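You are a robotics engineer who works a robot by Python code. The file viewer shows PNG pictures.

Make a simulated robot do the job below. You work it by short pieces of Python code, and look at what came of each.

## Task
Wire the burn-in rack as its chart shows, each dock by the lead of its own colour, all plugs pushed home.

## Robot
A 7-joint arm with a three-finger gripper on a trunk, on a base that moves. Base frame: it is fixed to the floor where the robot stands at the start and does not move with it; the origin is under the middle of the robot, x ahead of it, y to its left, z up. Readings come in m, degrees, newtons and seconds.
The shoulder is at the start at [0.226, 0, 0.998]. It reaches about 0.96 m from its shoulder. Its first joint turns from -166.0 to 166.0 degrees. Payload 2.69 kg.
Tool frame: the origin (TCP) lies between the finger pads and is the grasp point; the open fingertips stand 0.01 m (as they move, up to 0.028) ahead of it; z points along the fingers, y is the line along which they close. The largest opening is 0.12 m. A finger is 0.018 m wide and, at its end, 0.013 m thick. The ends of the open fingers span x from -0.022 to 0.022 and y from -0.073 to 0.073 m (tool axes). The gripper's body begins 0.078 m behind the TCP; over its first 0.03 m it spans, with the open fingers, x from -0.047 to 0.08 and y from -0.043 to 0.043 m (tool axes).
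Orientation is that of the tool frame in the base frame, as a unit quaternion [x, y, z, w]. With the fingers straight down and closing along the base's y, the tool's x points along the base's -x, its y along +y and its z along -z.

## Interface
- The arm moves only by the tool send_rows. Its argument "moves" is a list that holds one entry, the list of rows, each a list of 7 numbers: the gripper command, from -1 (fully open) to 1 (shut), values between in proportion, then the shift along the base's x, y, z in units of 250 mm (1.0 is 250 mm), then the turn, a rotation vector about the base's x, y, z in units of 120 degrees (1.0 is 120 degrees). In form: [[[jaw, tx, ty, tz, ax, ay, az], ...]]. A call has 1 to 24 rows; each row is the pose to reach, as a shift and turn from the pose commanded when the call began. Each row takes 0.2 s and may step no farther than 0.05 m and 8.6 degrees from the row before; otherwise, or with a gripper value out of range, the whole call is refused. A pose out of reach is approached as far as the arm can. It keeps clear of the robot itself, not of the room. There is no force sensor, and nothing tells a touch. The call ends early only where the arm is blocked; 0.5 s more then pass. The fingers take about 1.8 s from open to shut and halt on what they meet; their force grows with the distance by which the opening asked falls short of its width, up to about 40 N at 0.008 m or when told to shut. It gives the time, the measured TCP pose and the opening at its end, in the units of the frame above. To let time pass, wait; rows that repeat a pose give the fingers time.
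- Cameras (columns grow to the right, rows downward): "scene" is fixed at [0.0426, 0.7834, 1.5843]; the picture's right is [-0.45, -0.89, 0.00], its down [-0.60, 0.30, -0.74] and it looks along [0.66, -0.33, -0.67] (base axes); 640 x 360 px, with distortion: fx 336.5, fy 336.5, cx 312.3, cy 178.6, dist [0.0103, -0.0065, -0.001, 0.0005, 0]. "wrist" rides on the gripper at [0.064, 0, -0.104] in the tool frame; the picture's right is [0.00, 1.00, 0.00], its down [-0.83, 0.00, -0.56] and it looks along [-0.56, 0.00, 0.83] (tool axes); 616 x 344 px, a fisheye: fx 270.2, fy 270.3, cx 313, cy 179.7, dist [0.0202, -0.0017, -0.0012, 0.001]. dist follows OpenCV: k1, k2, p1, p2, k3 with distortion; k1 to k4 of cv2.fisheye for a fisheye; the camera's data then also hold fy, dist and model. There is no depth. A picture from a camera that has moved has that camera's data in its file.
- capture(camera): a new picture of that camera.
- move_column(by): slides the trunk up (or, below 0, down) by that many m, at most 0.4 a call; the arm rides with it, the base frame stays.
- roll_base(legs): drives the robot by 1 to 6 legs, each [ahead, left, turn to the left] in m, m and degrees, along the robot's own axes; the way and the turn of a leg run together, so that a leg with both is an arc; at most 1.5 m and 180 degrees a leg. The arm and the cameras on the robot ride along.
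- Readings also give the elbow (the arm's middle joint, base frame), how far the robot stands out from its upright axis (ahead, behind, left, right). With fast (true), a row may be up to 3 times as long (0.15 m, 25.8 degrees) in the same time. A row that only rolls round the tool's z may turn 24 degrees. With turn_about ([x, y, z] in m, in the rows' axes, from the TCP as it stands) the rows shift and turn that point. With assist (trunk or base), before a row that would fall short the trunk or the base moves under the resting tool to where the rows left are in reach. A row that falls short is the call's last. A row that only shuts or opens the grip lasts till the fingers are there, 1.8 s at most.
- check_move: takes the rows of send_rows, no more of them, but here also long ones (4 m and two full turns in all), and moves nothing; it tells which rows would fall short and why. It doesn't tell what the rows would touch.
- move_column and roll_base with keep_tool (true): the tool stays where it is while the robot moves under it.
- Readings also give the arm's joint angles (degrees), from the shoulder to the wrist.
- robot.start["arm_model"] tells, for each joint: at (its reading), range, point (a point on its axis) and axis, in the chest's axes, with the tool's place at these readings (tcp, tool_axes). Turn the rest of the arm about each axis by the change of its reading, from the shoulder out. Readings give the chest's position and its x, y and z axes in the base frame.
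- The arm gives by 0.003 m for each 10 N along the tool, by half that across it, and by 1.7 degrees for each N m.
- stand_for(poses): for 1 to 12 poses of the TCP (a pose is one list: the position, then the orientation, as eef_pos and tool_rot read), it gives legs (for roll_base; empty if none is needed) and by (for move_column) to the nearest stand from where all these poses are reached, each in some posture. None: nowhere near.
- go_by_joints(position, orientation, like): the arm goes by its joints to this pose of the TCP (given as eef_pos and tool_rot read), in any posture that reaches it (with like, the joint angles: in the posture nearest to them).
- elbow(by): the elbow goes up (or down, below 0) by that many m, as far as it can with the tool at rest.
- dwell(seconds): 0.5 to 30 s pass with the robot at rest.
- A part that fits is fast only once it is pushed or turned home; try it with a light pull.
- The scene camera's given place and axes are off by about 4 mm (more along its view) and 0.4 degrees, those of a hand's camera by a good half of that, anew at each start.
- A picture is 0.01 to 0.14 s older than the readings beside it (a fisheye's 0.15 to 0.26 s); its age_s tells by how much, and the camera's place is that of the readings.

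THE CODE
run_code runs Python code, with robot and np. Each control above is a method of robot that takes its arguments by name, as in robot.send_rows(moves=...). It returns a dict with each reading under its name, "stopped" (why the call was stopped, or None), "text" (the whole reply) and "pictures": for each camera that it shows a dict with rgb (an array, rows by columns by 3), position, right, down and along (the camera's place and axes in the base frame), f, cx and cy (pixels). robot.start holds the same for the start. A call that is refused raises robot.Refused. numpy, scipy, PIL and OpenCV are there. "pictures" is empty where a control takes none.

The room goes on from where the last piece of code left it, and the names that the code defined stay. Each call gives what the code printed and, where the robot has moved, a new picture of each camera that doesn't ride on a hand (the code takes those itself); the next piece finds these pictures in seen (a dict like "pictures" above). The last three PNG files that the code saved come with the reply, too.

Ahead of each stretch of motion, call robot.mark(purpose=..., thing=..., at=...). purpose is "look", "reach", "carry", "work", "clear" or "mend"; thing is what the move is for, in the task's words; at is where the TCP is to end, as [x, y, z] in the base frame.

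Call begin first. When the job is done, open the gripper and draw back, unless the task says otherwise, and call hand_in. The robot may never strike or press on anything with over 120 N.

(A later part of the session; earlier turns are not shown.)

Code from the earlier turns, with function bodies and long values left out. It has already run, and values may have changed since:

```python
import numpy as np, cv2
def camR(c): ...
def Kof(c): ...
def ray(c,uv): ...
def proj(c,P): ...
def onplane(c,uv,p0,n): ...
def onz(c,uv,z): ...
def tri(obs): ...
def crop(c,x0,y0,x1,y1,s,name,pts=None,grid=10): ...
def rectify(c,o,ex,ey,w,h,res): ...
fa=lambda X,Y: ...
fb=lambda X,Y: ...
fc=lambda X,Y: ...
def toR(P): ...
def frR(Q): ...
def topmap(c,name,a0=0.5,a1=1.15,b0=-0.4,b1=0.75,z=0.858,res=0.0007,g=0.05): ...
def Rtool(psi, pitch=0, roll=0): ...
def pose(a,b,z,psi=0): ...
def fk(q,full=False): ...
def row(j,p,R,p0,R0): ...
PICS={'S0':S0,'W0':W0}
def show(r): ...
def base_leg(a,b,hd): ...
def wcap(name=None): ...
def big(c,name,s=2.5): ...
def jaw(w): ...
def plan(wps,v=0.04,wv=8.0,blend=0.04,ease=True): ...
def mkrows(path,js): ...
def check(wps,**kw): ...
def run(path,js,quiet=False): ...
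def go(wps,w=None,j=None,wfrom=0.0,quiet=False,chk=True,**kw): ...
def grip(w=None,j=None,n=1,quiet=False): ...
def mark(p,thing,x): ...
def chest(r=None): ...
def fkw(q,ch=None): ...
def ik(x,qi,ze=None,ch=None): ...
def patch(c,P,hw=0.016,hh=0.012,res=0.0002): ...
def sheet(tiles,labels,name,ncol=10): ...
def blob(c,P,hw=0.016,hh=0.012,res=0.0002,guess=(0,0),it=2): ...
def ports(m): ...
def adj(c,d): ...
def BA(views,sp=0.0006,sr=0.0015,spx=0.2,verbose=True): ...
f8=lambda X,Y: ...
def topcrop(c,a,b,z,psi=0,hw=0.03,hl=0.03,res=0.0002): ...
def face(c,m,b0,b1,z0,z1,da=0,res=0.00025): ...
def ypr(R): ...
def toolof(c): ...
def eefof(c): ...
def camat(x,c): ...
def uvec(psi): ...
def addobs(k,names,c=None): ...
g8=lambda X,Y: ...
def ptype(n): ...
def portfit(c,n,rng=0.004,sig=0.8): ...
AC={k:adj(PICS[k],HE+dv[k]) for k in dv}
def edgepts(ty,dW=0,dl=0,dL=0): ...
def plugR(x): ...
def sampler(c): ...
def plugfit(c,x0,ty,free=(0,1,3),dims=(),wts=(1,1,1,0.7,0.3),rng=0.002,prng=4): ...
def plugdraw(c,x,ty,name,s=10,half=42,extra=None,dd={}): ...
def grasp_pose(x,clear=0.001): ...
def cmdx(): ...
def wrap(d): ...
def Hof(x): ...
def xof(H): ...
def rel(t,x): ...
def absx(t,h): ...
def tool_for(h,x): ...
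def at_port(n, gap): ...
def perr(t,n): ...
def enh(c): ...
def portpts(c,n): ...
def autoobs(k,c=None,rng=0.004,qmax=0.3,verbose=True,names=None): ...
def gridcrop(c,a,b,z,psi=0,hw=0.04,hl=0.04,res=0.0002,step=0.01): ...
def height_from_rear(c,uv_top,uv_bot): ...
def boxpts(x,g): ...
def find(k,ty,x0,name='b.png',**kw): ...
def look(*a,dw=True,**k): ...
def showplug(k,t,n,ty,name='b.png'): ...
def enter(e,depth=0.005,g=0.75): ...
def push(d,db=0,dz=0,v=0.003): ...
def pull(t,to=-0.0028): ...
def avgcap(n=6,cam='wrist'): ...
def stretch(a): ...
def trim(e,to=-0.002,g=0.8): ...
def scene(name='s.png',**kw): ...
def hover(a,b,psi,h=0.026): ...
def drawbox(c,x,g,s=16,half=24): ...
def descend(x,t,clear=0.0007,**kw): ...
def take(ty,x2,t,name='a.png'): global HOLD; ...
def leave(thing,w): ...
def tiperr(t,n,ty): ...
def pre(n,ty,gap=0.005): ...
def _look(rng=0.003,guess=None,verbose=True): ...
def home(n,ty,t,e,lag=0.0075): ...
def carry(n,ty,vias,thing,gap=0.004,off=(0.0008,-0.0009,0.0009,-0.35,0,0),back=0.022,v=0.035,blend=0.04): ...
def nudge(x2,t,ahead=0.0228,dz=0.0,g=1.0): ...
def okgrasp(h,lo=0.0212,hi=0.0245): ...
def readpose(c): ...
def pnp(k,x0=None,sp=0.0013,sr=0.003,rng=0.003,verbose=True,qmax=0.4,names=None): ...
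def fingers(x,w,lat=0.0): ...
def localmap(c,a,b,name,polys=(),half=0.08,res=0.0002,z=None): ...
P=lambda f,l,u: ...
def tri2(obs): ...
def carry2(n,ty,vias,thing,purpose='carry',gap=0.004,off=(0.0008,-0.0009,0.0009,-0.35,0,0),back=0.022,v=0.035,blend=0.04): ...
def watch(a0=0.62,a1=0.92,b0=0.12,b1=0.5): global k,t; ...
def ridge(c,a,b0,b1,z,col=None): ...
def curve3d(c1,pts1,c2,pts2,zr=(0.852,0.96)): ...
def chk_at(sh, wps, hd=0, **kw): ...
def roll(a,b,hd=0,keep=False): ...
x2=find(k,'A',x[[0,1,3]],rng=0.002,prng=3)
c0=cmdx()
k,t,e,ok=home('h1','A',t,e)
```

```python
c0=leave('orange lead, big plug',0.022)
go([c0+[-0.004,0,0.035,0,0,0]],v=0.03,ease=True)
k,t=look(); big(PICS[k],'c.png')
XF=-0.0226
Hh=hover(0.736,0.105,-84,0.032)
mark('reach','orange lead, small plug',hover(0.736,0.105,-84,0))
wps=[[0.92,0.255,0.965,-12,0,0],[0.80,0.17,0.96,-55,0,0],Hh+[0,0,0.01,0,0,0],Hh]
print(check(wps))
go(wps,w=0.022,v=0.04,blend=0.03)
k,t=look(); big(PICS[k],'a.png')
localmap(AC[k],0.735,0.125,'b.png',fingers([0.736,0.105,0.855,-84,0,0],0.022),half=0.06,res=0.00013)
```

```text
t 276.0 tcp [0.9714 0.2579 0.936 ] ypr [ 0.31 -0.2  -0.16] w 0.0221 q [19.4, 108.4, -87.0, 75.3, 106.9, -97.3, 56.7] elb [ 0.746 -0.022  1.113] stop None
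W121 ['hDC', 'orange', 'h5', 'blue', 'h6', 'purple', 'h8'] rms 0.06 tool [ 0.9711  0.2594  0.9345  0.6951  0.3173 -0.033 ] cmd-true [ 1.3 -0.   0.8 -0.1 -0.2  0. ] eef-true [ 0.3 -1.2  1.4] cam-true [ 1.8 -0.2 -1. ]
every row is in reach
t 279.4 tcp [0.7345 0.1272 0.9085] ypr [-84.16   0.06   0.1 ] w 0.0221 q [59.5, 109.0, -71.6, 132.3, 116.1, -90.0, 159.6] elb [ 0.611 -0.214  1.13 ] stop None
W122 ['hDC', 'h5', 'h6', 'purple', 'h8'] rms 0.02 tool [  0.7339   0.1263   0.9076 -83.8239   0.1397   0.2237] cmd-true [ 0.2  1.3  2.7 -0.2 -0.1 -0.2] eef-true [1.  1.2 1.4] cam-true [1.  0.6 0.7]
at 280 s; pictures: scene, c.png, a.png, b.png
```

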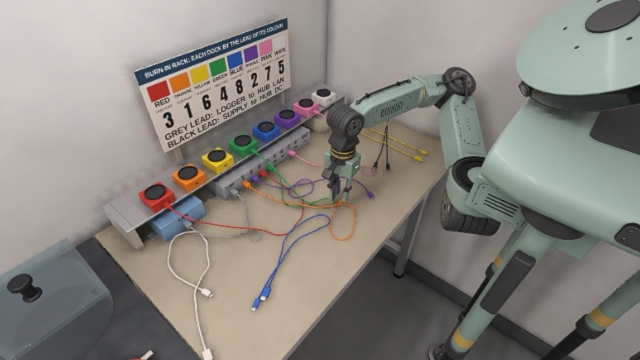

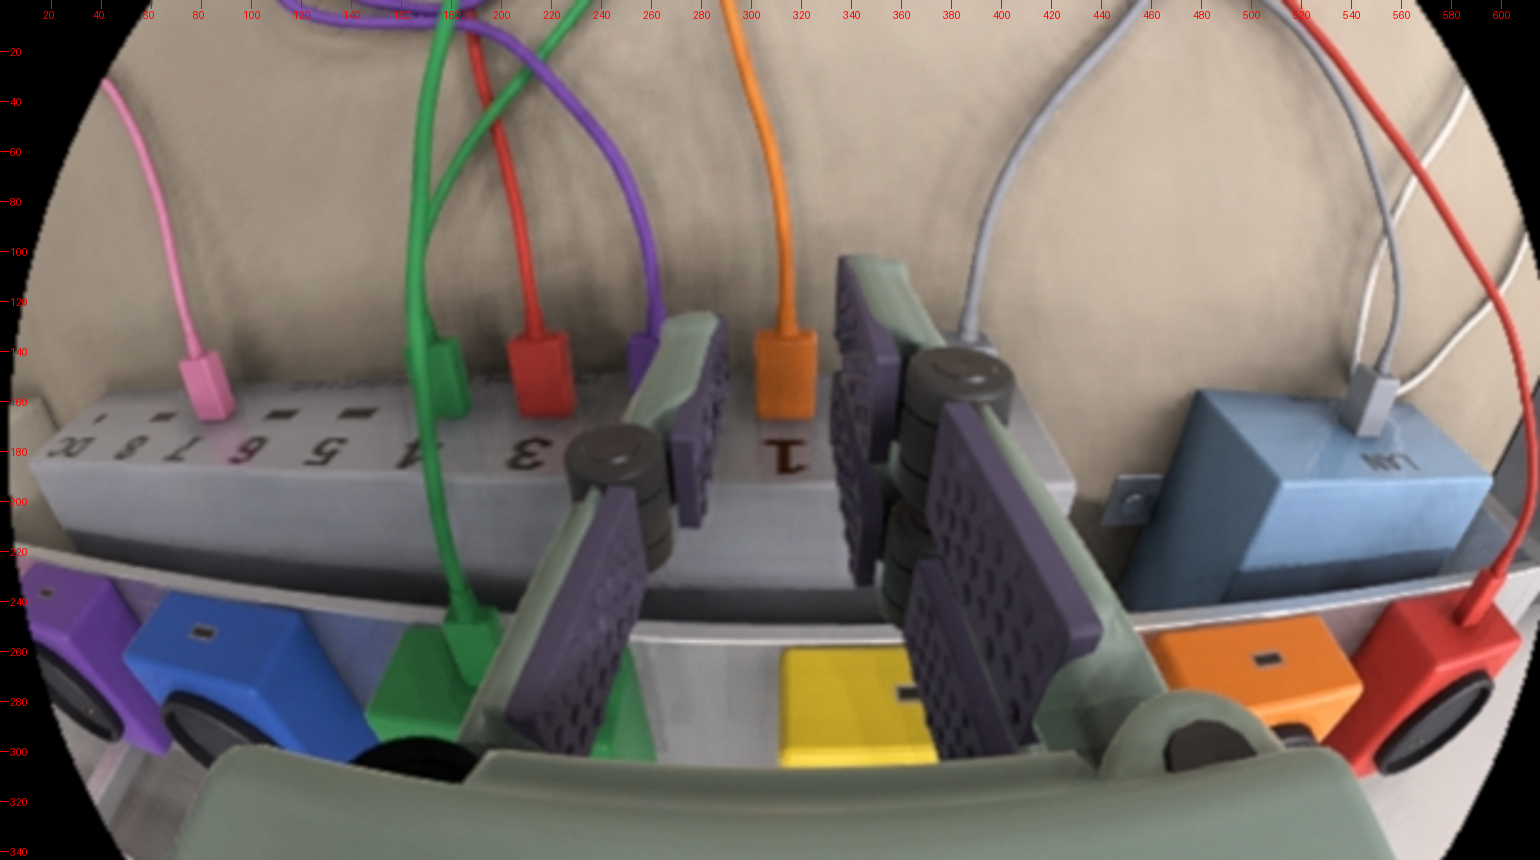

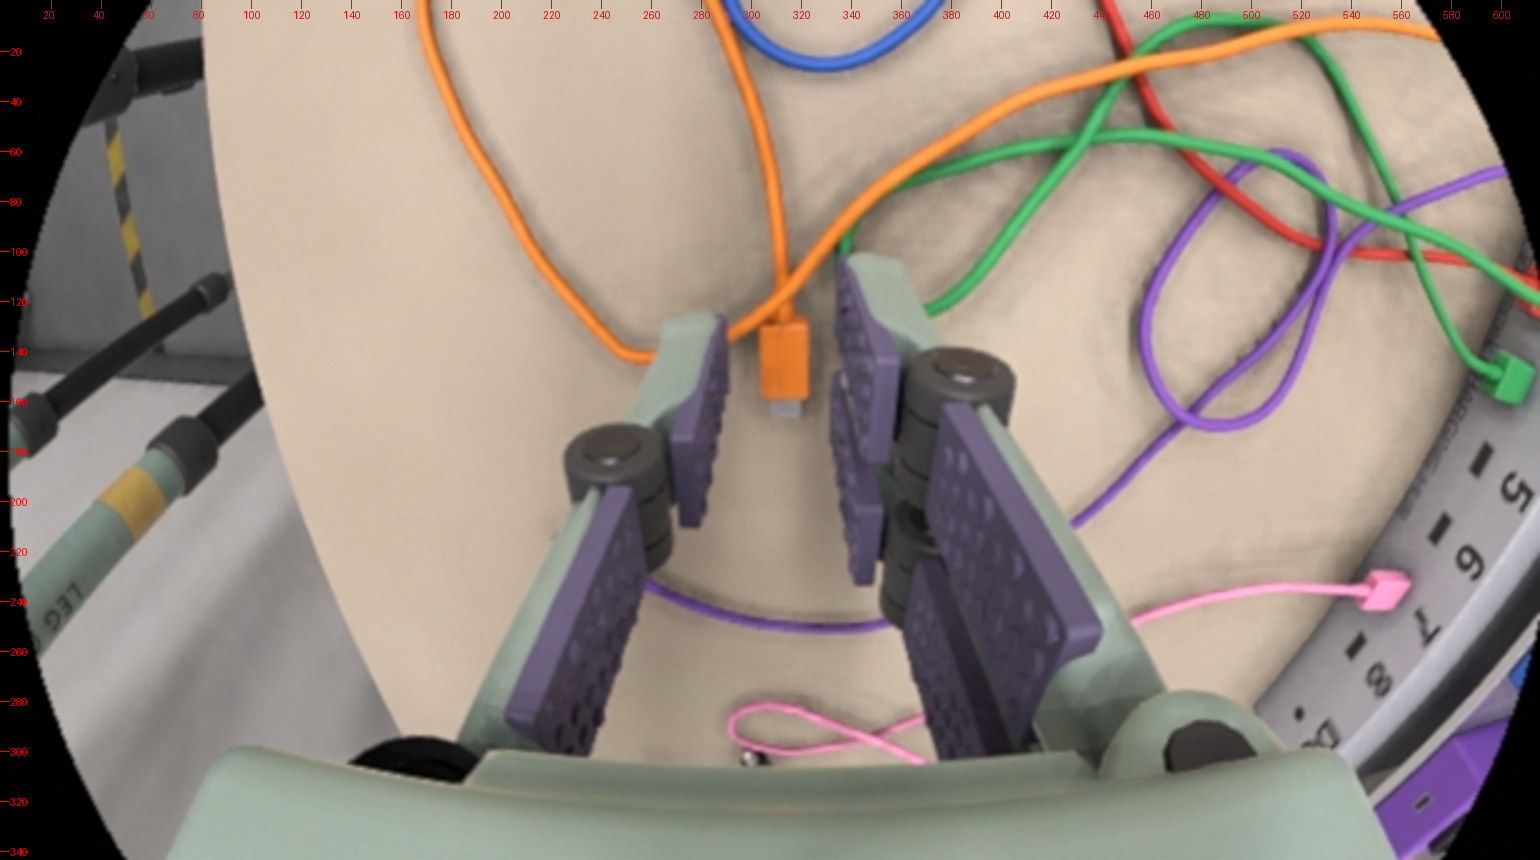

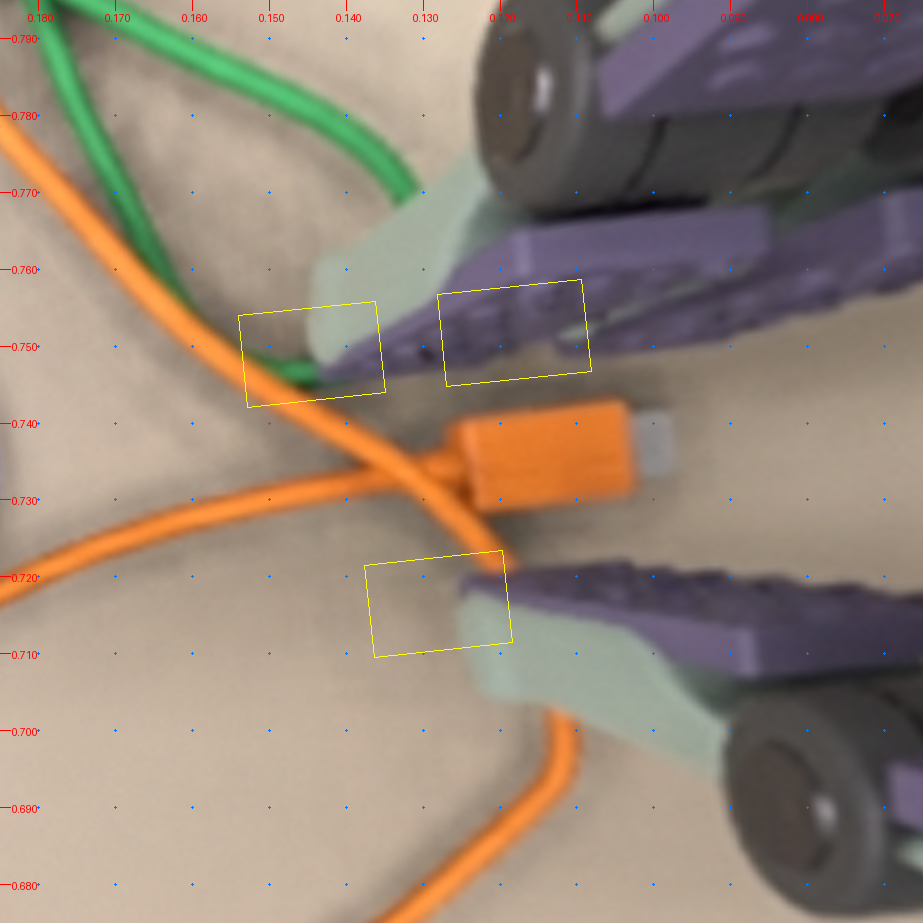

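```python
x=find(k,'C',[0.7365,0.103,-84],rng=0.003,prng=5,name=None)
def slide_in(x,t,ahead=0.027,clear=0.0002,w=None):
    G=grasp_pose(x,clear); d=wrap(G-t); d[4:]=0; c0=cmdx(); d[2]=G[2]+0.0011-c0[2]
    e1,e2=uvec(x[3]); A=np.r_[ahead*e1[:2],0,0,0,0]; end=c0+d
    go([end+A+[0,0,0.013,0,0,0],end+A],v=0.016,blend=0.005,w=w)
    return go([end],v=0.009)
slide_in(x,t,w=0.019)
k,t=look(); x2=find(k,'C',x[[0,1,3]],rng=0.004,prng=6); h=rel(t,x2); print(okgrasp(h)); big(PICS[k],'a.png')
```

```text
plug [  0.7367   0.1042   0.8555 -83.8678   0.       0.    ] in hand mm [ 22.16   0.18 -52.1 ] [-0.04 -0.14 -0.22]
t 281.0 tcp [0.7398 0.1003 0.8776] ypr [-84.     0.06   0.1 ] w 0.0191 q [63.2, 105.8, -75.3, 134.3, 111.4, -89.0, 156.5] elb [ 0.596 -0.232  1.106] stop None
t 282.4 tcp [0.7357 0.1293 0.8802] ypr [-84.     0.06   0.1 ] w 0.0191 q [58.5, 107.0, -75.7, 133.9, 111.9, -88.1, 160.7] elb [ 0.619 -0.213  1.112] stop None
W123 ['h6', 'h8'] rms 0.02 tool [  0.7354   0.1276   0.8781 -83.8231   0.1396   0.2235] cmd-true [-0.4  0.3  1.5 -0.2 -0.1 -0.2] eef-true [0.3 1.6 2. ] cam-true [1.5 0.9 0.4]
plug [  0.737    0.1047   0.8555 -81.1858   0.       0.    ] in hand mm [ 22.87  -0.91 -22.61] [ 2.64 -0.15 -0.22]
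True
at 283 s; pictures: scene, b.png, a.png
```

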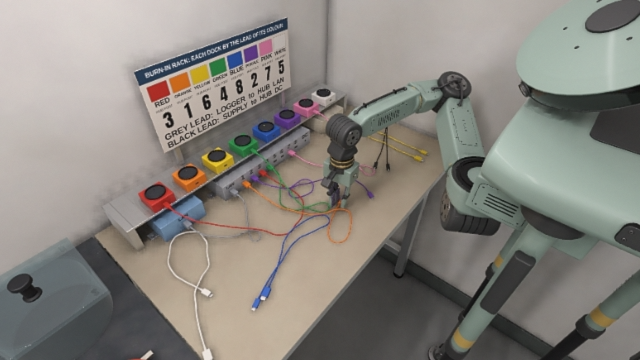

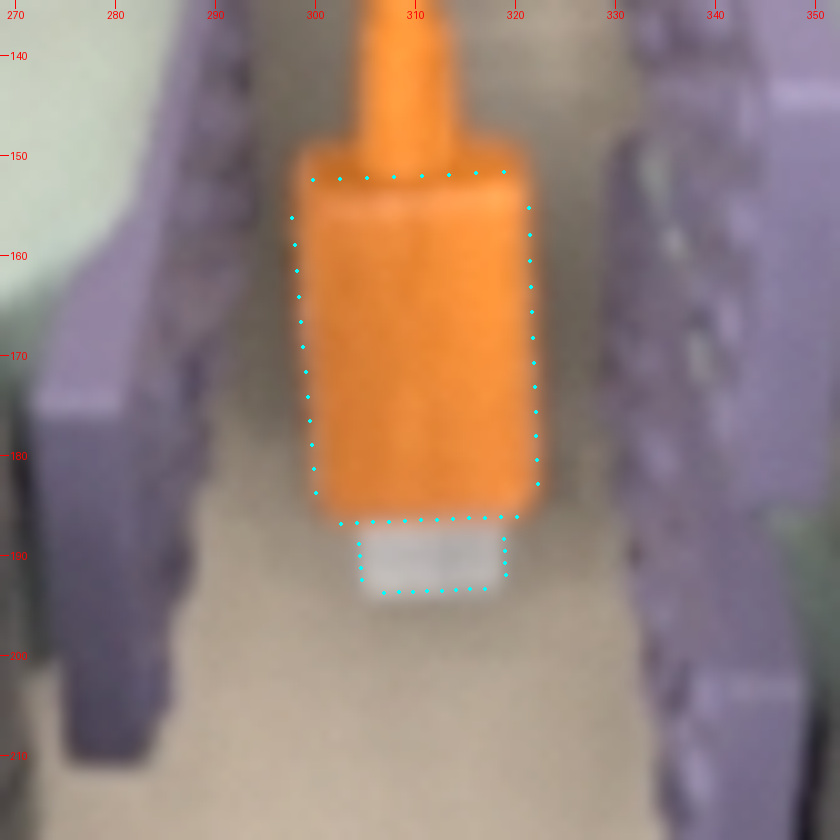

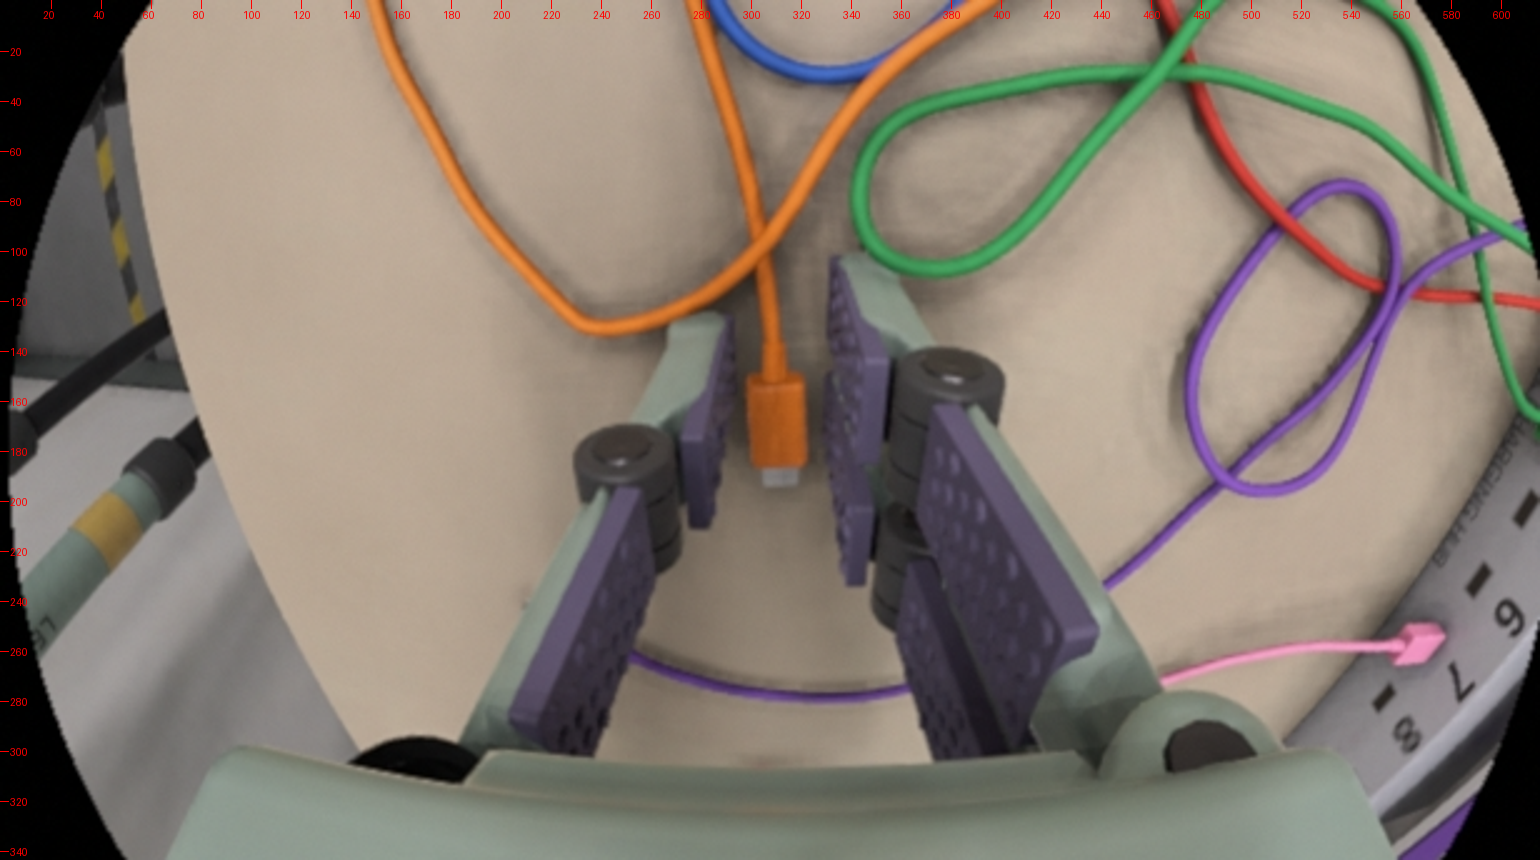

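```python
k,t=take('C',x2,t)
c0=cmdx()
vias=[c0+[0.004,0,0.035,0,0,0],[0.80,0.23,0.965,-45,0,0],[0.90,0.37,0.975,-5,0,0]]
Tp=pre('orange','C',0.004)
for dx in (0.018,0.026): print(check(vias+[Tp+[-0.02,0,0,0,0,0],Tp+[dx,0,0,0,0,0]]))
```

```text
t 283.9 tcp [0.7357 0.1291 0.8801] ypr [-84.     0.06   0.1 ] w 0.0128 q [58.6, 107.0, -75.7, 133.9, 111.8, -88.1, 160.6] elb [ 0.619 -0.213  1.112] stop None
W124 ['h6', 'h8'] rms 0.02 tool [  0.7354   0.1276   0.8781 -83.8212   0.131    0.221 ] cmd-true [-0.4  0.3  1.5 -0.2 -0.1 -0.2] eef-true [0.3 1.5 2. ] cam-true [1.5 0.9 0.4]
plug [  0.737    0.1047   0.8555 -83.6568   0.       0.    ] in hand mm [ 22.91  -0.92 -22.63] [ 0.16 -0.13 -0.22]
size-based dz mm 3.35
every row is in reach
every row is in reach
at 284 s; pictures: scene, a.png
```

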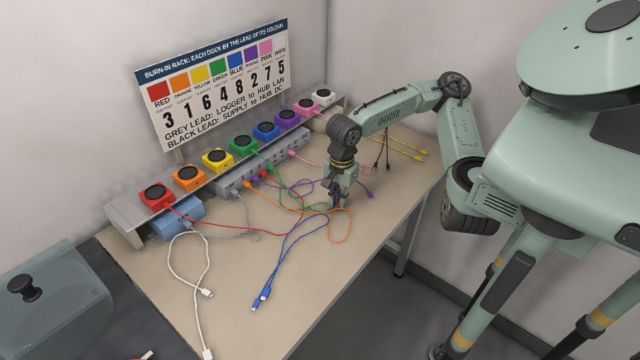

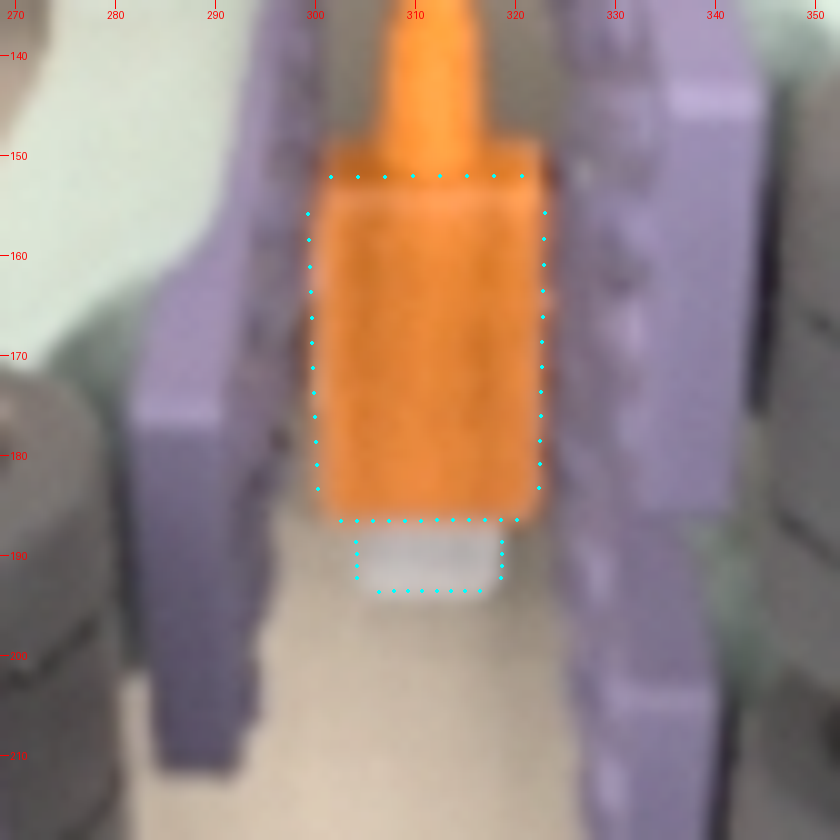

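```python
k,t,e=carry('orange','C',vias,'orange lead, small plug')
S=scene('s.png',a0=0.55,a1=1.05,b0=-0.25,b1=0.55,res=0.0006,g=0.05)
```

```text
t 287.7 tcp [1.0015 0.3905 0.9717] ypr [-0.5  -0.34 -0.07] w 0.0128 q [-9.3, 106.2, -84.4, 39.7, 96.1, -105.7, 50.6] elb [0.749 0.146 1.104] stop None
W125 ['yellow', 'h5', 'blue', 'h8'] rms 0.13 tool [ 1.      0.3928  0.9712 -0.1219  0.5492  0.2712] cmd-true [-0.  -1.8  1.4 -0.4 -0.4 -0.3] eef-true [ 1.6 -2.7  0.6] cam-true [ 1.3 -0.7 -0.5]
tip vs orange a -3.00  b 1.04  z -0.29 mm  ypr [0.04 0.42 0.27]
at 288 s; pictures: scene, b.png, c.png, s.png
```

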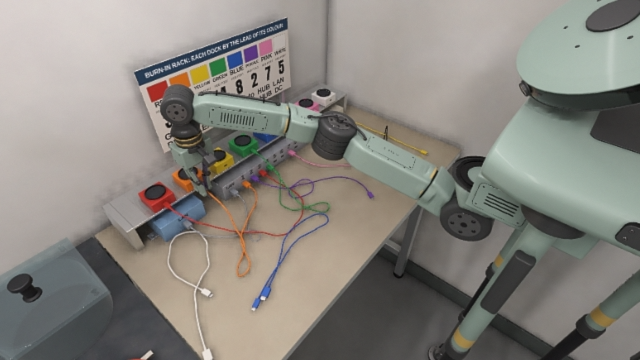

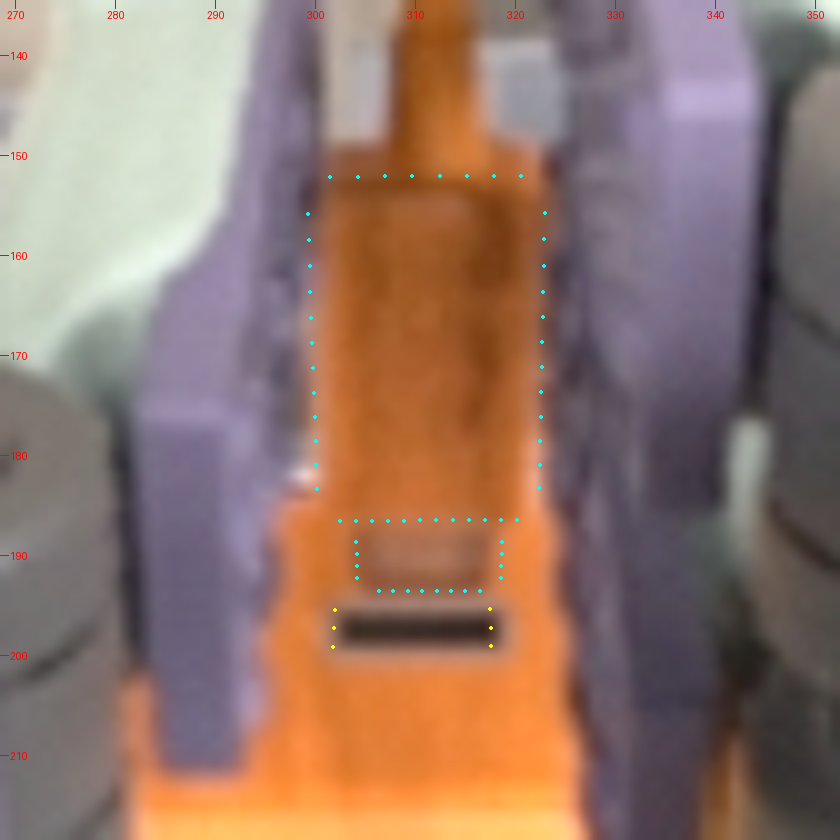

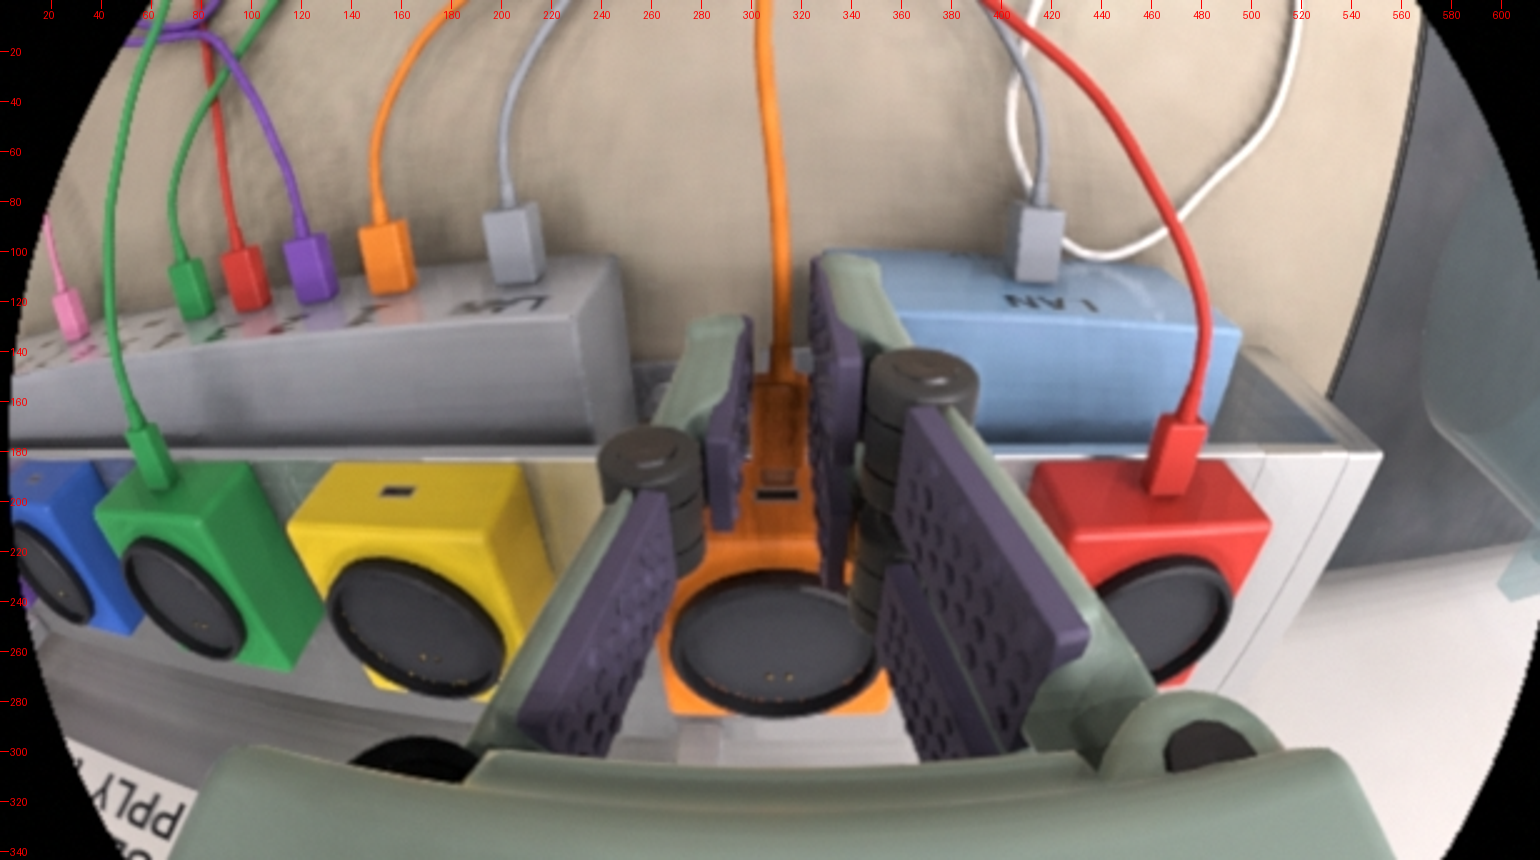

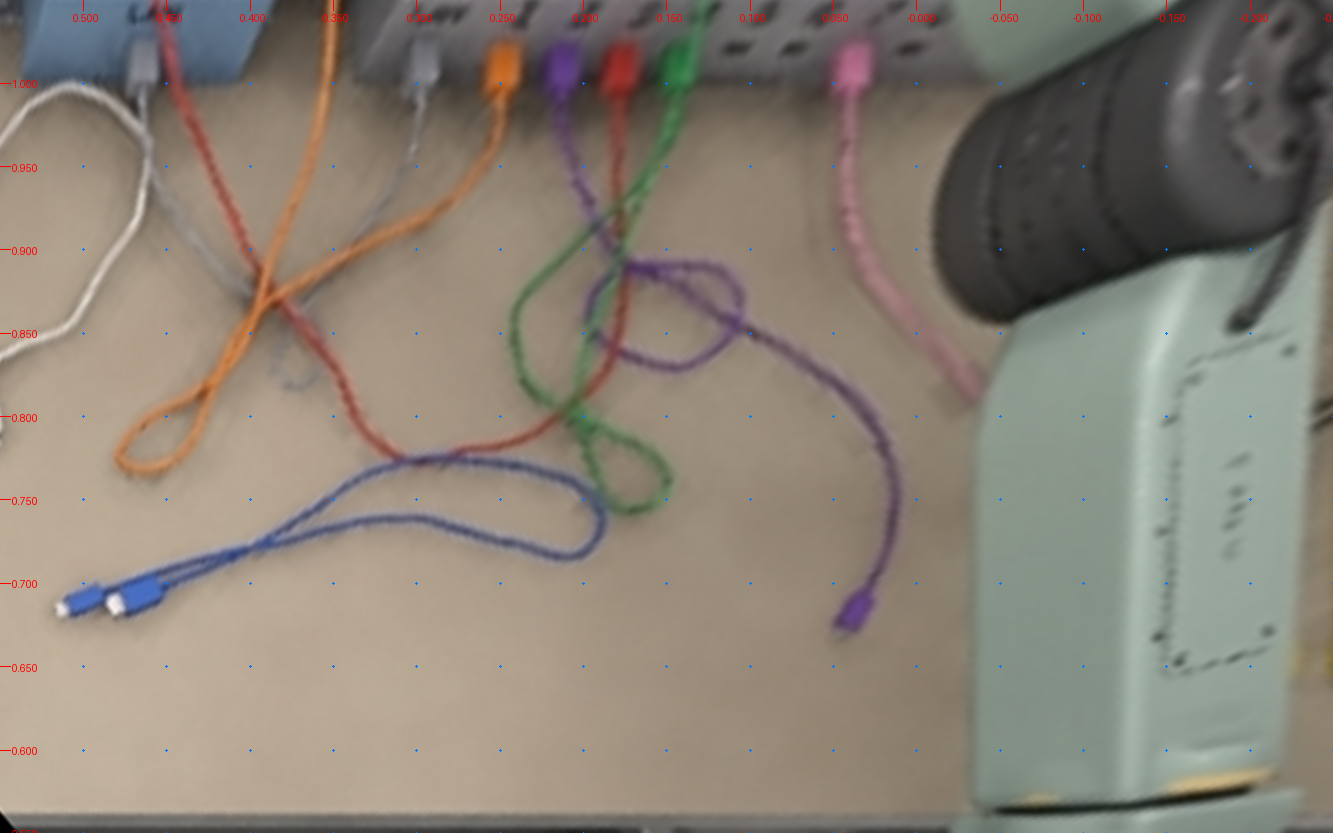

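```python
enter(np.array([e[0],0.0,-0.0003]),depth=0.003,g=1.0)
k,t=look(); e=tiperr(t,'orange','C'); showplug(k,t,'orange','C','a.png')
```

```text
t 289.1 tcp [1.003  0.3912 0.9715] ypr [-0.5   0.11  0.02] w 0.0128 q [-10.7, 106.1, -84.7, 36.6, 95.7, -106.1, 48.8] elb [0.749 0.156 1.106] stop None
W126 ['yellow', 'blue', 'h8'] rms 0.08 tool [1.0028 0.3929 0.9725 0.0264 0.1586 0.347 ] cmd-true [ 3.2 -2.   0.4 -0.5 -0.  -0.3] eef-true [ 0.3 -1.8 -1. ] cam-true [ 1.5 -2.3 -0.3]
tip vs orange a -0.36  b 1.31  z 0.83 mm  ypr [0.19 0.03 0.35]
at 290 s; pictures: scene, a.png
```

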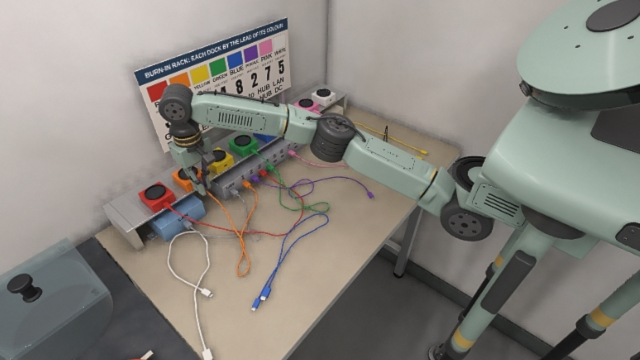

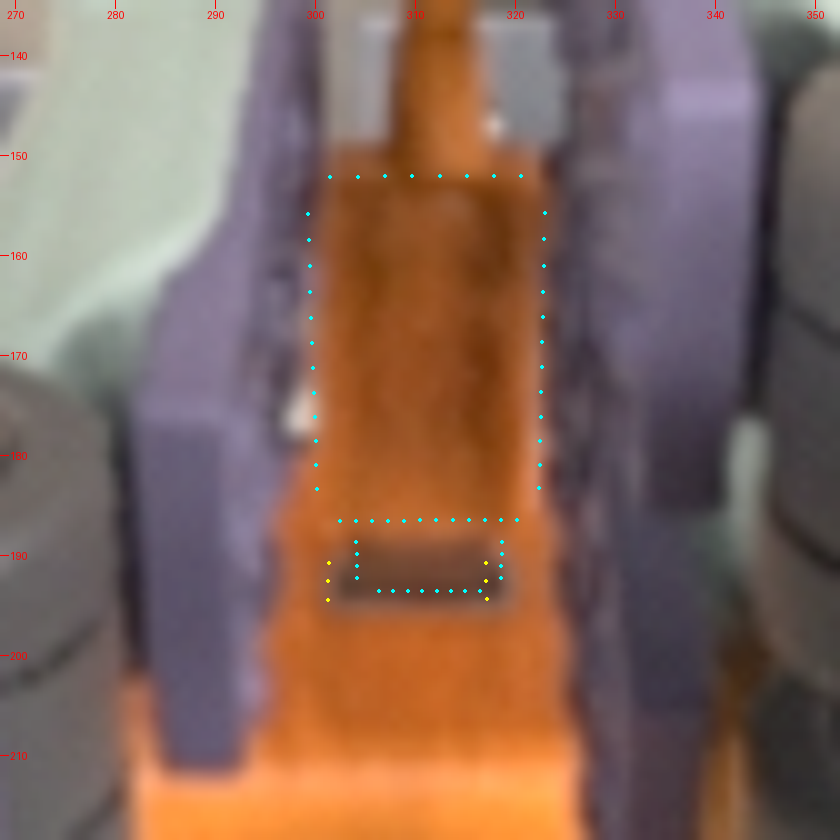

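```python
push(0.002,db=-0.0006,dz=0.0,v=0.002)
k,t=look(); e=tiperr(t,'orange','C'); showplug(k,t,'orange','C','a.png')
```

```text
t 290.2 tcp [1.0055 0.3911 0.9723] ypr [-0.5   0.25 -0.07] w 0.0128 q [-11.6, 106.1, -84.8, 34.6, 95.4, -106.4, 47.7] elb [0.746 0.162 1.103] stop None
W127 ['yellow', 'h5', 'blue'] rms 0.03 tool [ 1.0054  0.3925  0.9715 -0.0507 -0.0651  0.0644] cmd-true [ 2.5 -2.1  1.3 -0.5  0.2 -0.1] eef-true [ 0.1 -1.4  0.8] cam-true [ 2.2 -0.4 -0.1]
tip vs orange a 2.18  b 0.70  z -0.23 mm  ypr [ 0.11 -0.2   0.06]
at 291 s; pictures: scene, a.png
```

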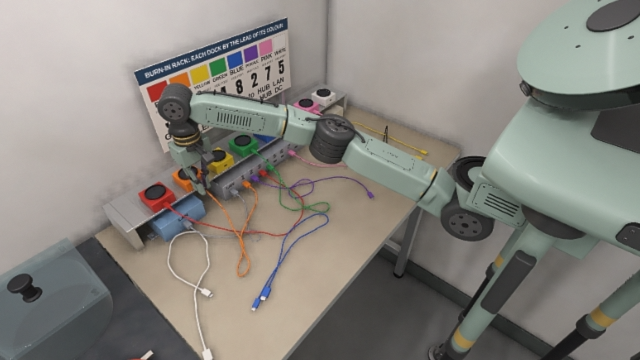

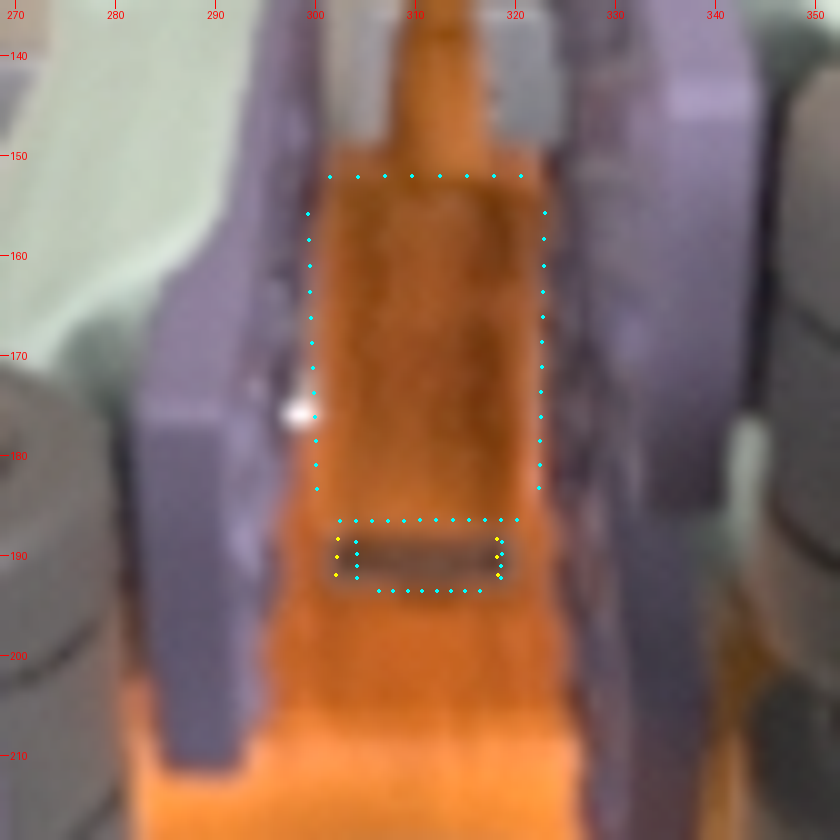

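```python
k,t,e,ok=home('orange','C',t,e,lag=0.008)
```

```text
t 291.9 tcp [1.0091 0.3906 0.9728] ypr [-0.39  1.37 -0.42] w 0.0128 q [-15.5, 106.1, -85.7, 26.7, 94.4, -107.6, 43.3] elb [0.739 0.18  1.109] stop None
W128 ['yellow', 'h5', 'blue'] rms 0.02 tool [ 1.0093  0.3924  0.9725  0.1775 -1.2548 -0.0922] cmd-true [ 8.  -2.   0.4 -0.7  1.4  0.1] eef-true [-0.2 -1.7  0.4] cam-true [ 0.2 -1.3  0.5]
tip vs orange a 5.63  b 0.67  z 0.11 mm  ypr [ 0.34 -1.39 -0.09]
t 293.3 tcp [1.009  0.3908 0.9713] ypr [-0.16 -0.38  0.16] w 0.0128 q [-11.1, 106.0, -84.3, 35.4, 94.8, -105.9, 47.7] elb [0.752 0.158 1.105] stop None
W129 ['yellow', 'h5', 'blue'] rms 0.02 tool [1.0086 0.3921 0.9713 0.1107 0.6304 0.31  ] cmd-true [-1.8 -1.7  1.6 -0.6 -0.5 -0.3] eef-true [ 0.2 -1.3 -0. ] cam-true [ 0.4 -2.1  0.2]
tip vs orange a 5.67  b 0.48  z -0.11 mm  ypr [0.28 0.5  0.31]
HOME and fast
at 294 s; pictures: scene, b.png
```

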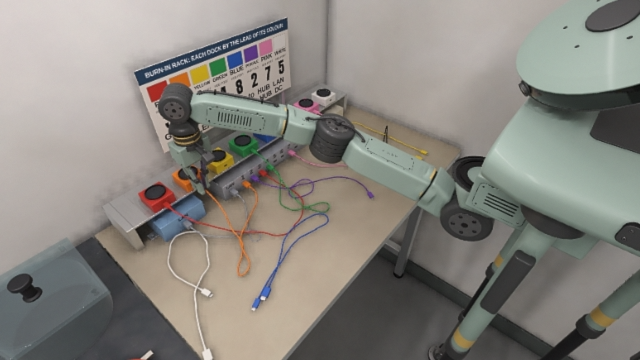

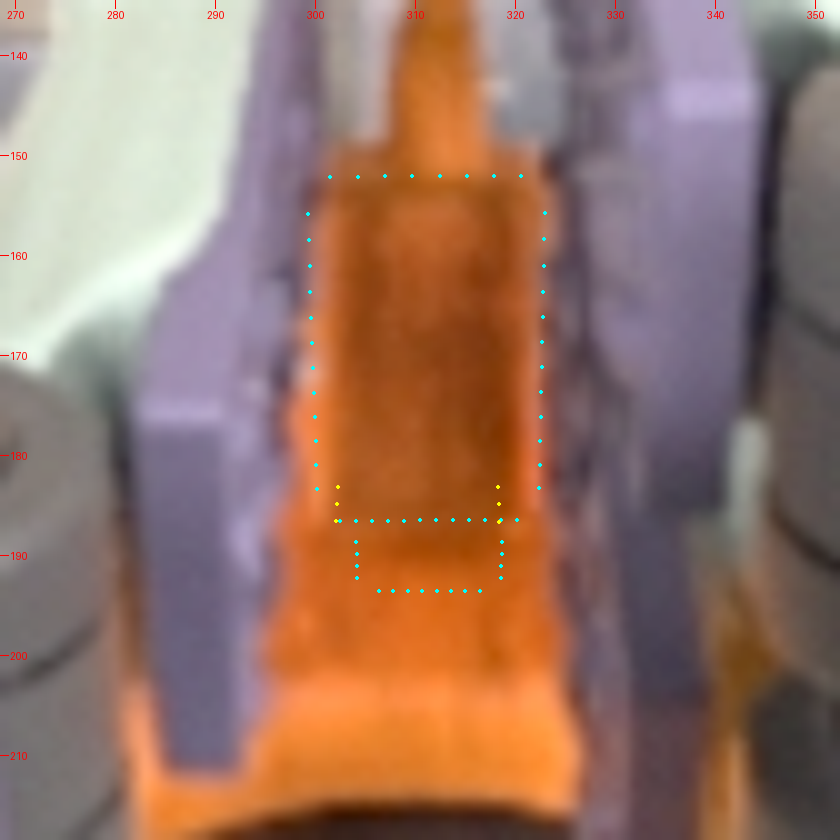

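```python
c0=leave('orange lead, small plug',0.025)
XF=-0.023
Hh=hover(0.687,0.477,108,0.032)
mark('reach','blue lead, big plug',hover(0.687,0.477,108,0))
wps=[c0+[-0.006,0,0.03,0,0,0],[0.90,0.42,1.0,35,0,0],[0.74,0.45,0.96,95,0,0],Hh+[0,0,0.01,0,0,0],Hh]
print(check(wps))
go(wps,w=0.024,v=0.04,blend=0.025)
k,t=look(); big(PICS[k],'a.png')
x=find(k,'A',[0.687,0.477,108],rng=0.005,prng=10)
localmap(AC[k],0.69,0.465,'c.png',fingers(x,0.022),half=0.06,res=0.00013)
```

```text
every row is in reach
t 298.1 tcp [0.6944 0.4545 0.9095] ypr [107.74   0.16  -0.2 ] w 0.0237 q [-2.0, 101.9, -77.9, 103.3, 104.4, -98.9, -0.6] elb [0.765 0.101 1.078] stop None
W130 [] rms -1.00 tool [  0.6938   0.4544   0.9075 108.0432   0.0449   0.061 ] cmd-true [-0.2  0.6  2.8 -0.  -0.  -0.1] eef-true [ 1.3 -1.2  0.8] cam-true [-0.1 -1.1  0.9]
plug [  0.6919   0.4732   0.8563 110.8347   0.       0.    ] in hand mm [ 18.41  -4.08 -51.22] [ 2.79 -0.05 -0.06]
at 299 s; pictures: scene, a.png, b.png, c.png
```

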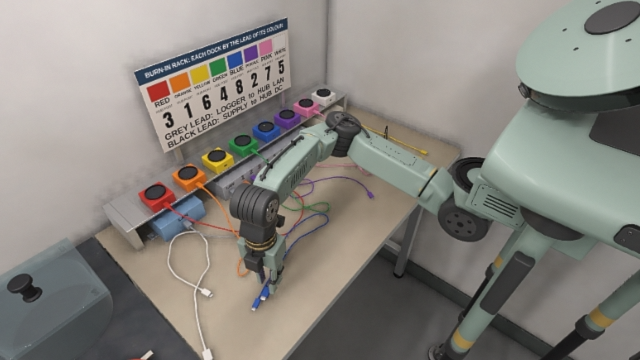

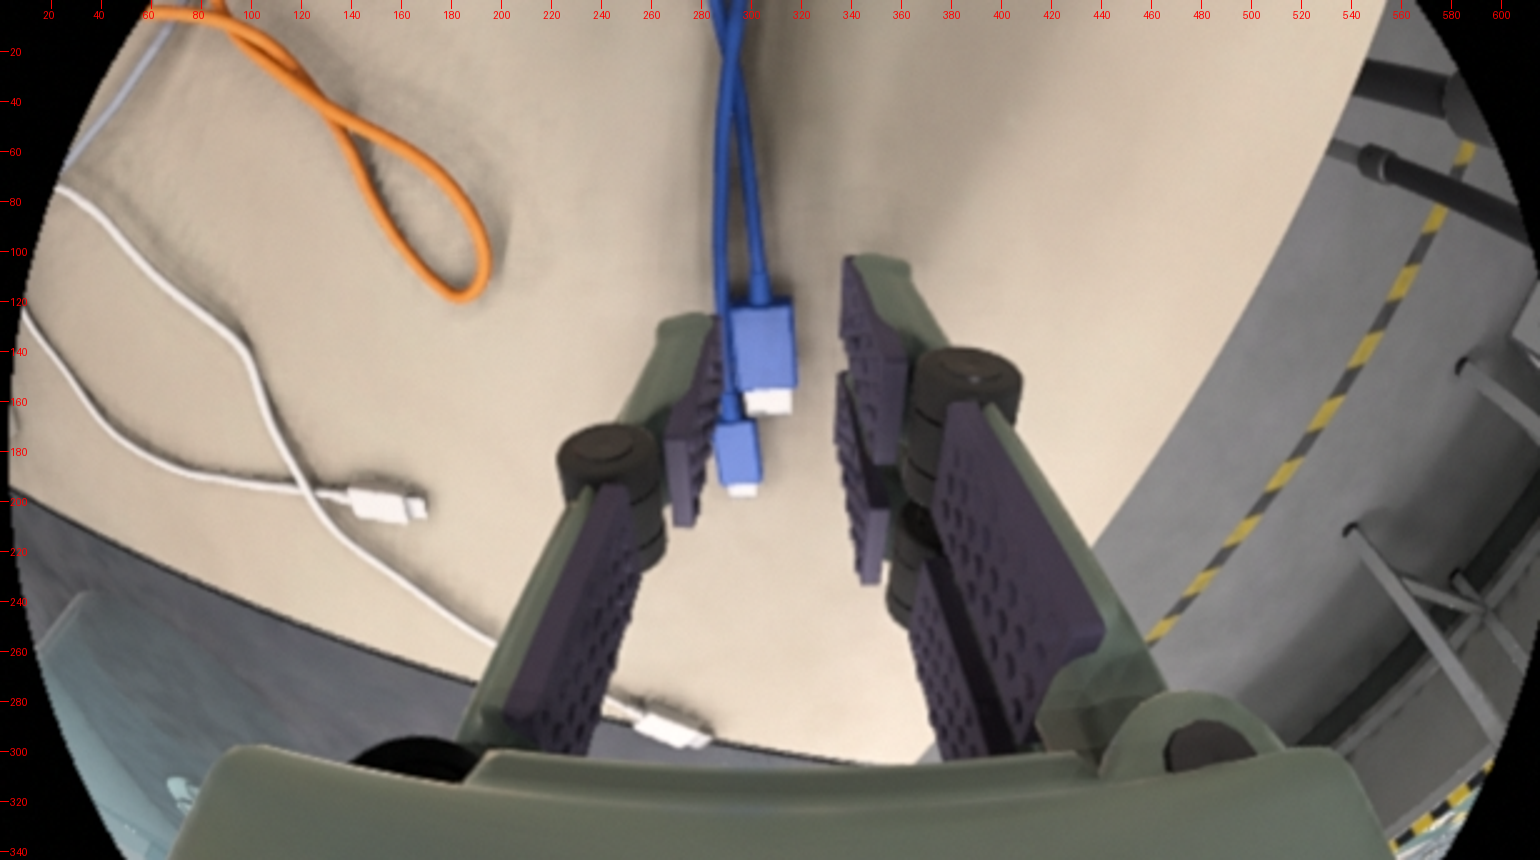

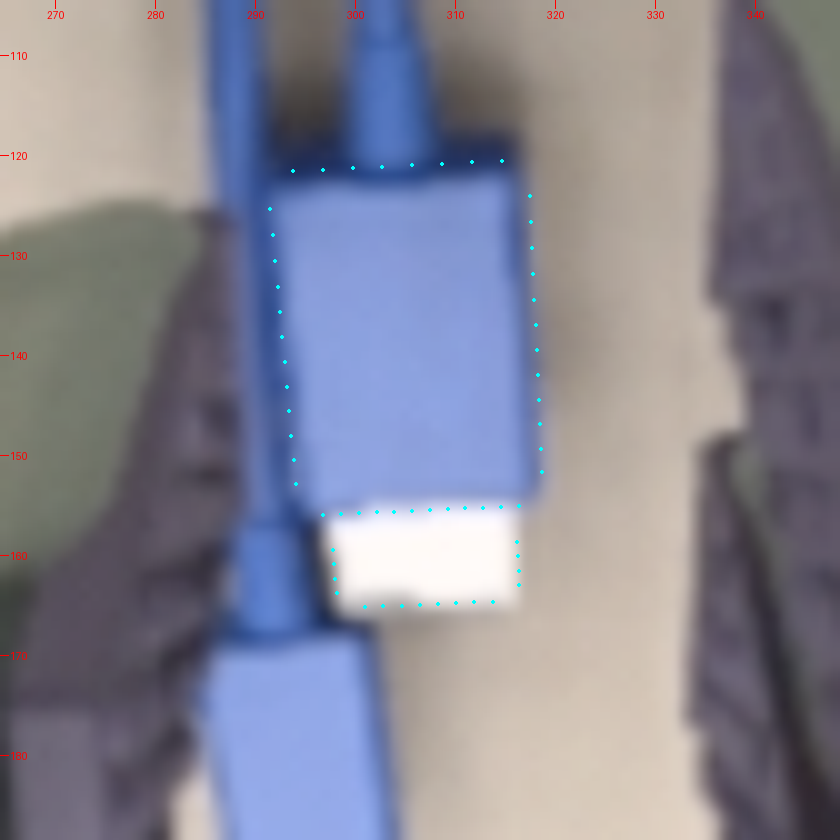

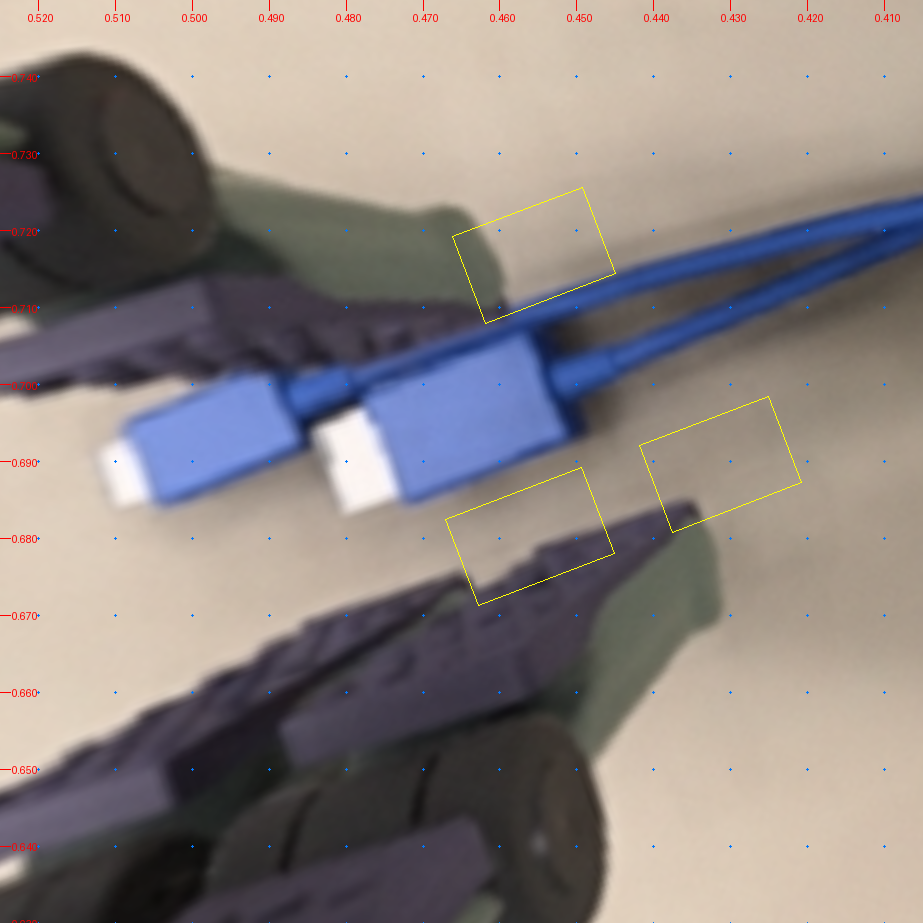

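```python
p1=toR(onz(AC[k],(256,285),0.858)).ravel(); p2=toR(onz(AC[k],(278,294),0.858)).ravel(); print(p1,p2,np.degrees(np.arctan2(*(p2-p1)[1::-1])))
Hh=hover(0.672,0.643,160,0.03)
mark('reach','white lead, big plug',hover(0.672,0.643,160,0))
wps=[[0.695,0.53,0.925,130,0,0],Hh+[0,0,0.008,0,0,0],Hh]
print(check(wps))
go(wps,w=0.026,v=0.04,blend=0.025)
k,t=look(); big(PICS[k],'a.png')
x=find(k,'A',[0.672,0.643,160],rng=0.006,prng=10)
```

```text
[0.69694653 0.6300464  0.858     ] [0.67216439 0.63838015 0.858     ] 161.41321492733084
every row is in reach
t 300.6 tcp [0.6941 0.6347 0.9052] ypr [160.21   0.11   0.23] w 0.026 q [-33.2, 99.7, -81.9, 62.1, 94.9, -101.9, -64.2] elb [0.694 0.282 1.068] stop None
W131 [] rms -1.00 tool [  0.6937   0.6358   0.9057 160.3358  -0.0396   0.1892] cmd-true [-0.3 -1.1  2.6 -0.3  0.  -0.2] eef-true [ 0.8 -1.4 -0.2] cam-true [ 0.5 -0.9  1.9]
plug [  0.6758   0.6447   0.8563 160.9528   0.       0.    ] in hand mm [ 19.89  -2.49 -49.36] [ 0.62  0.04 -0.19]
at 301 s; pictures: scene, a.png, b.png
```

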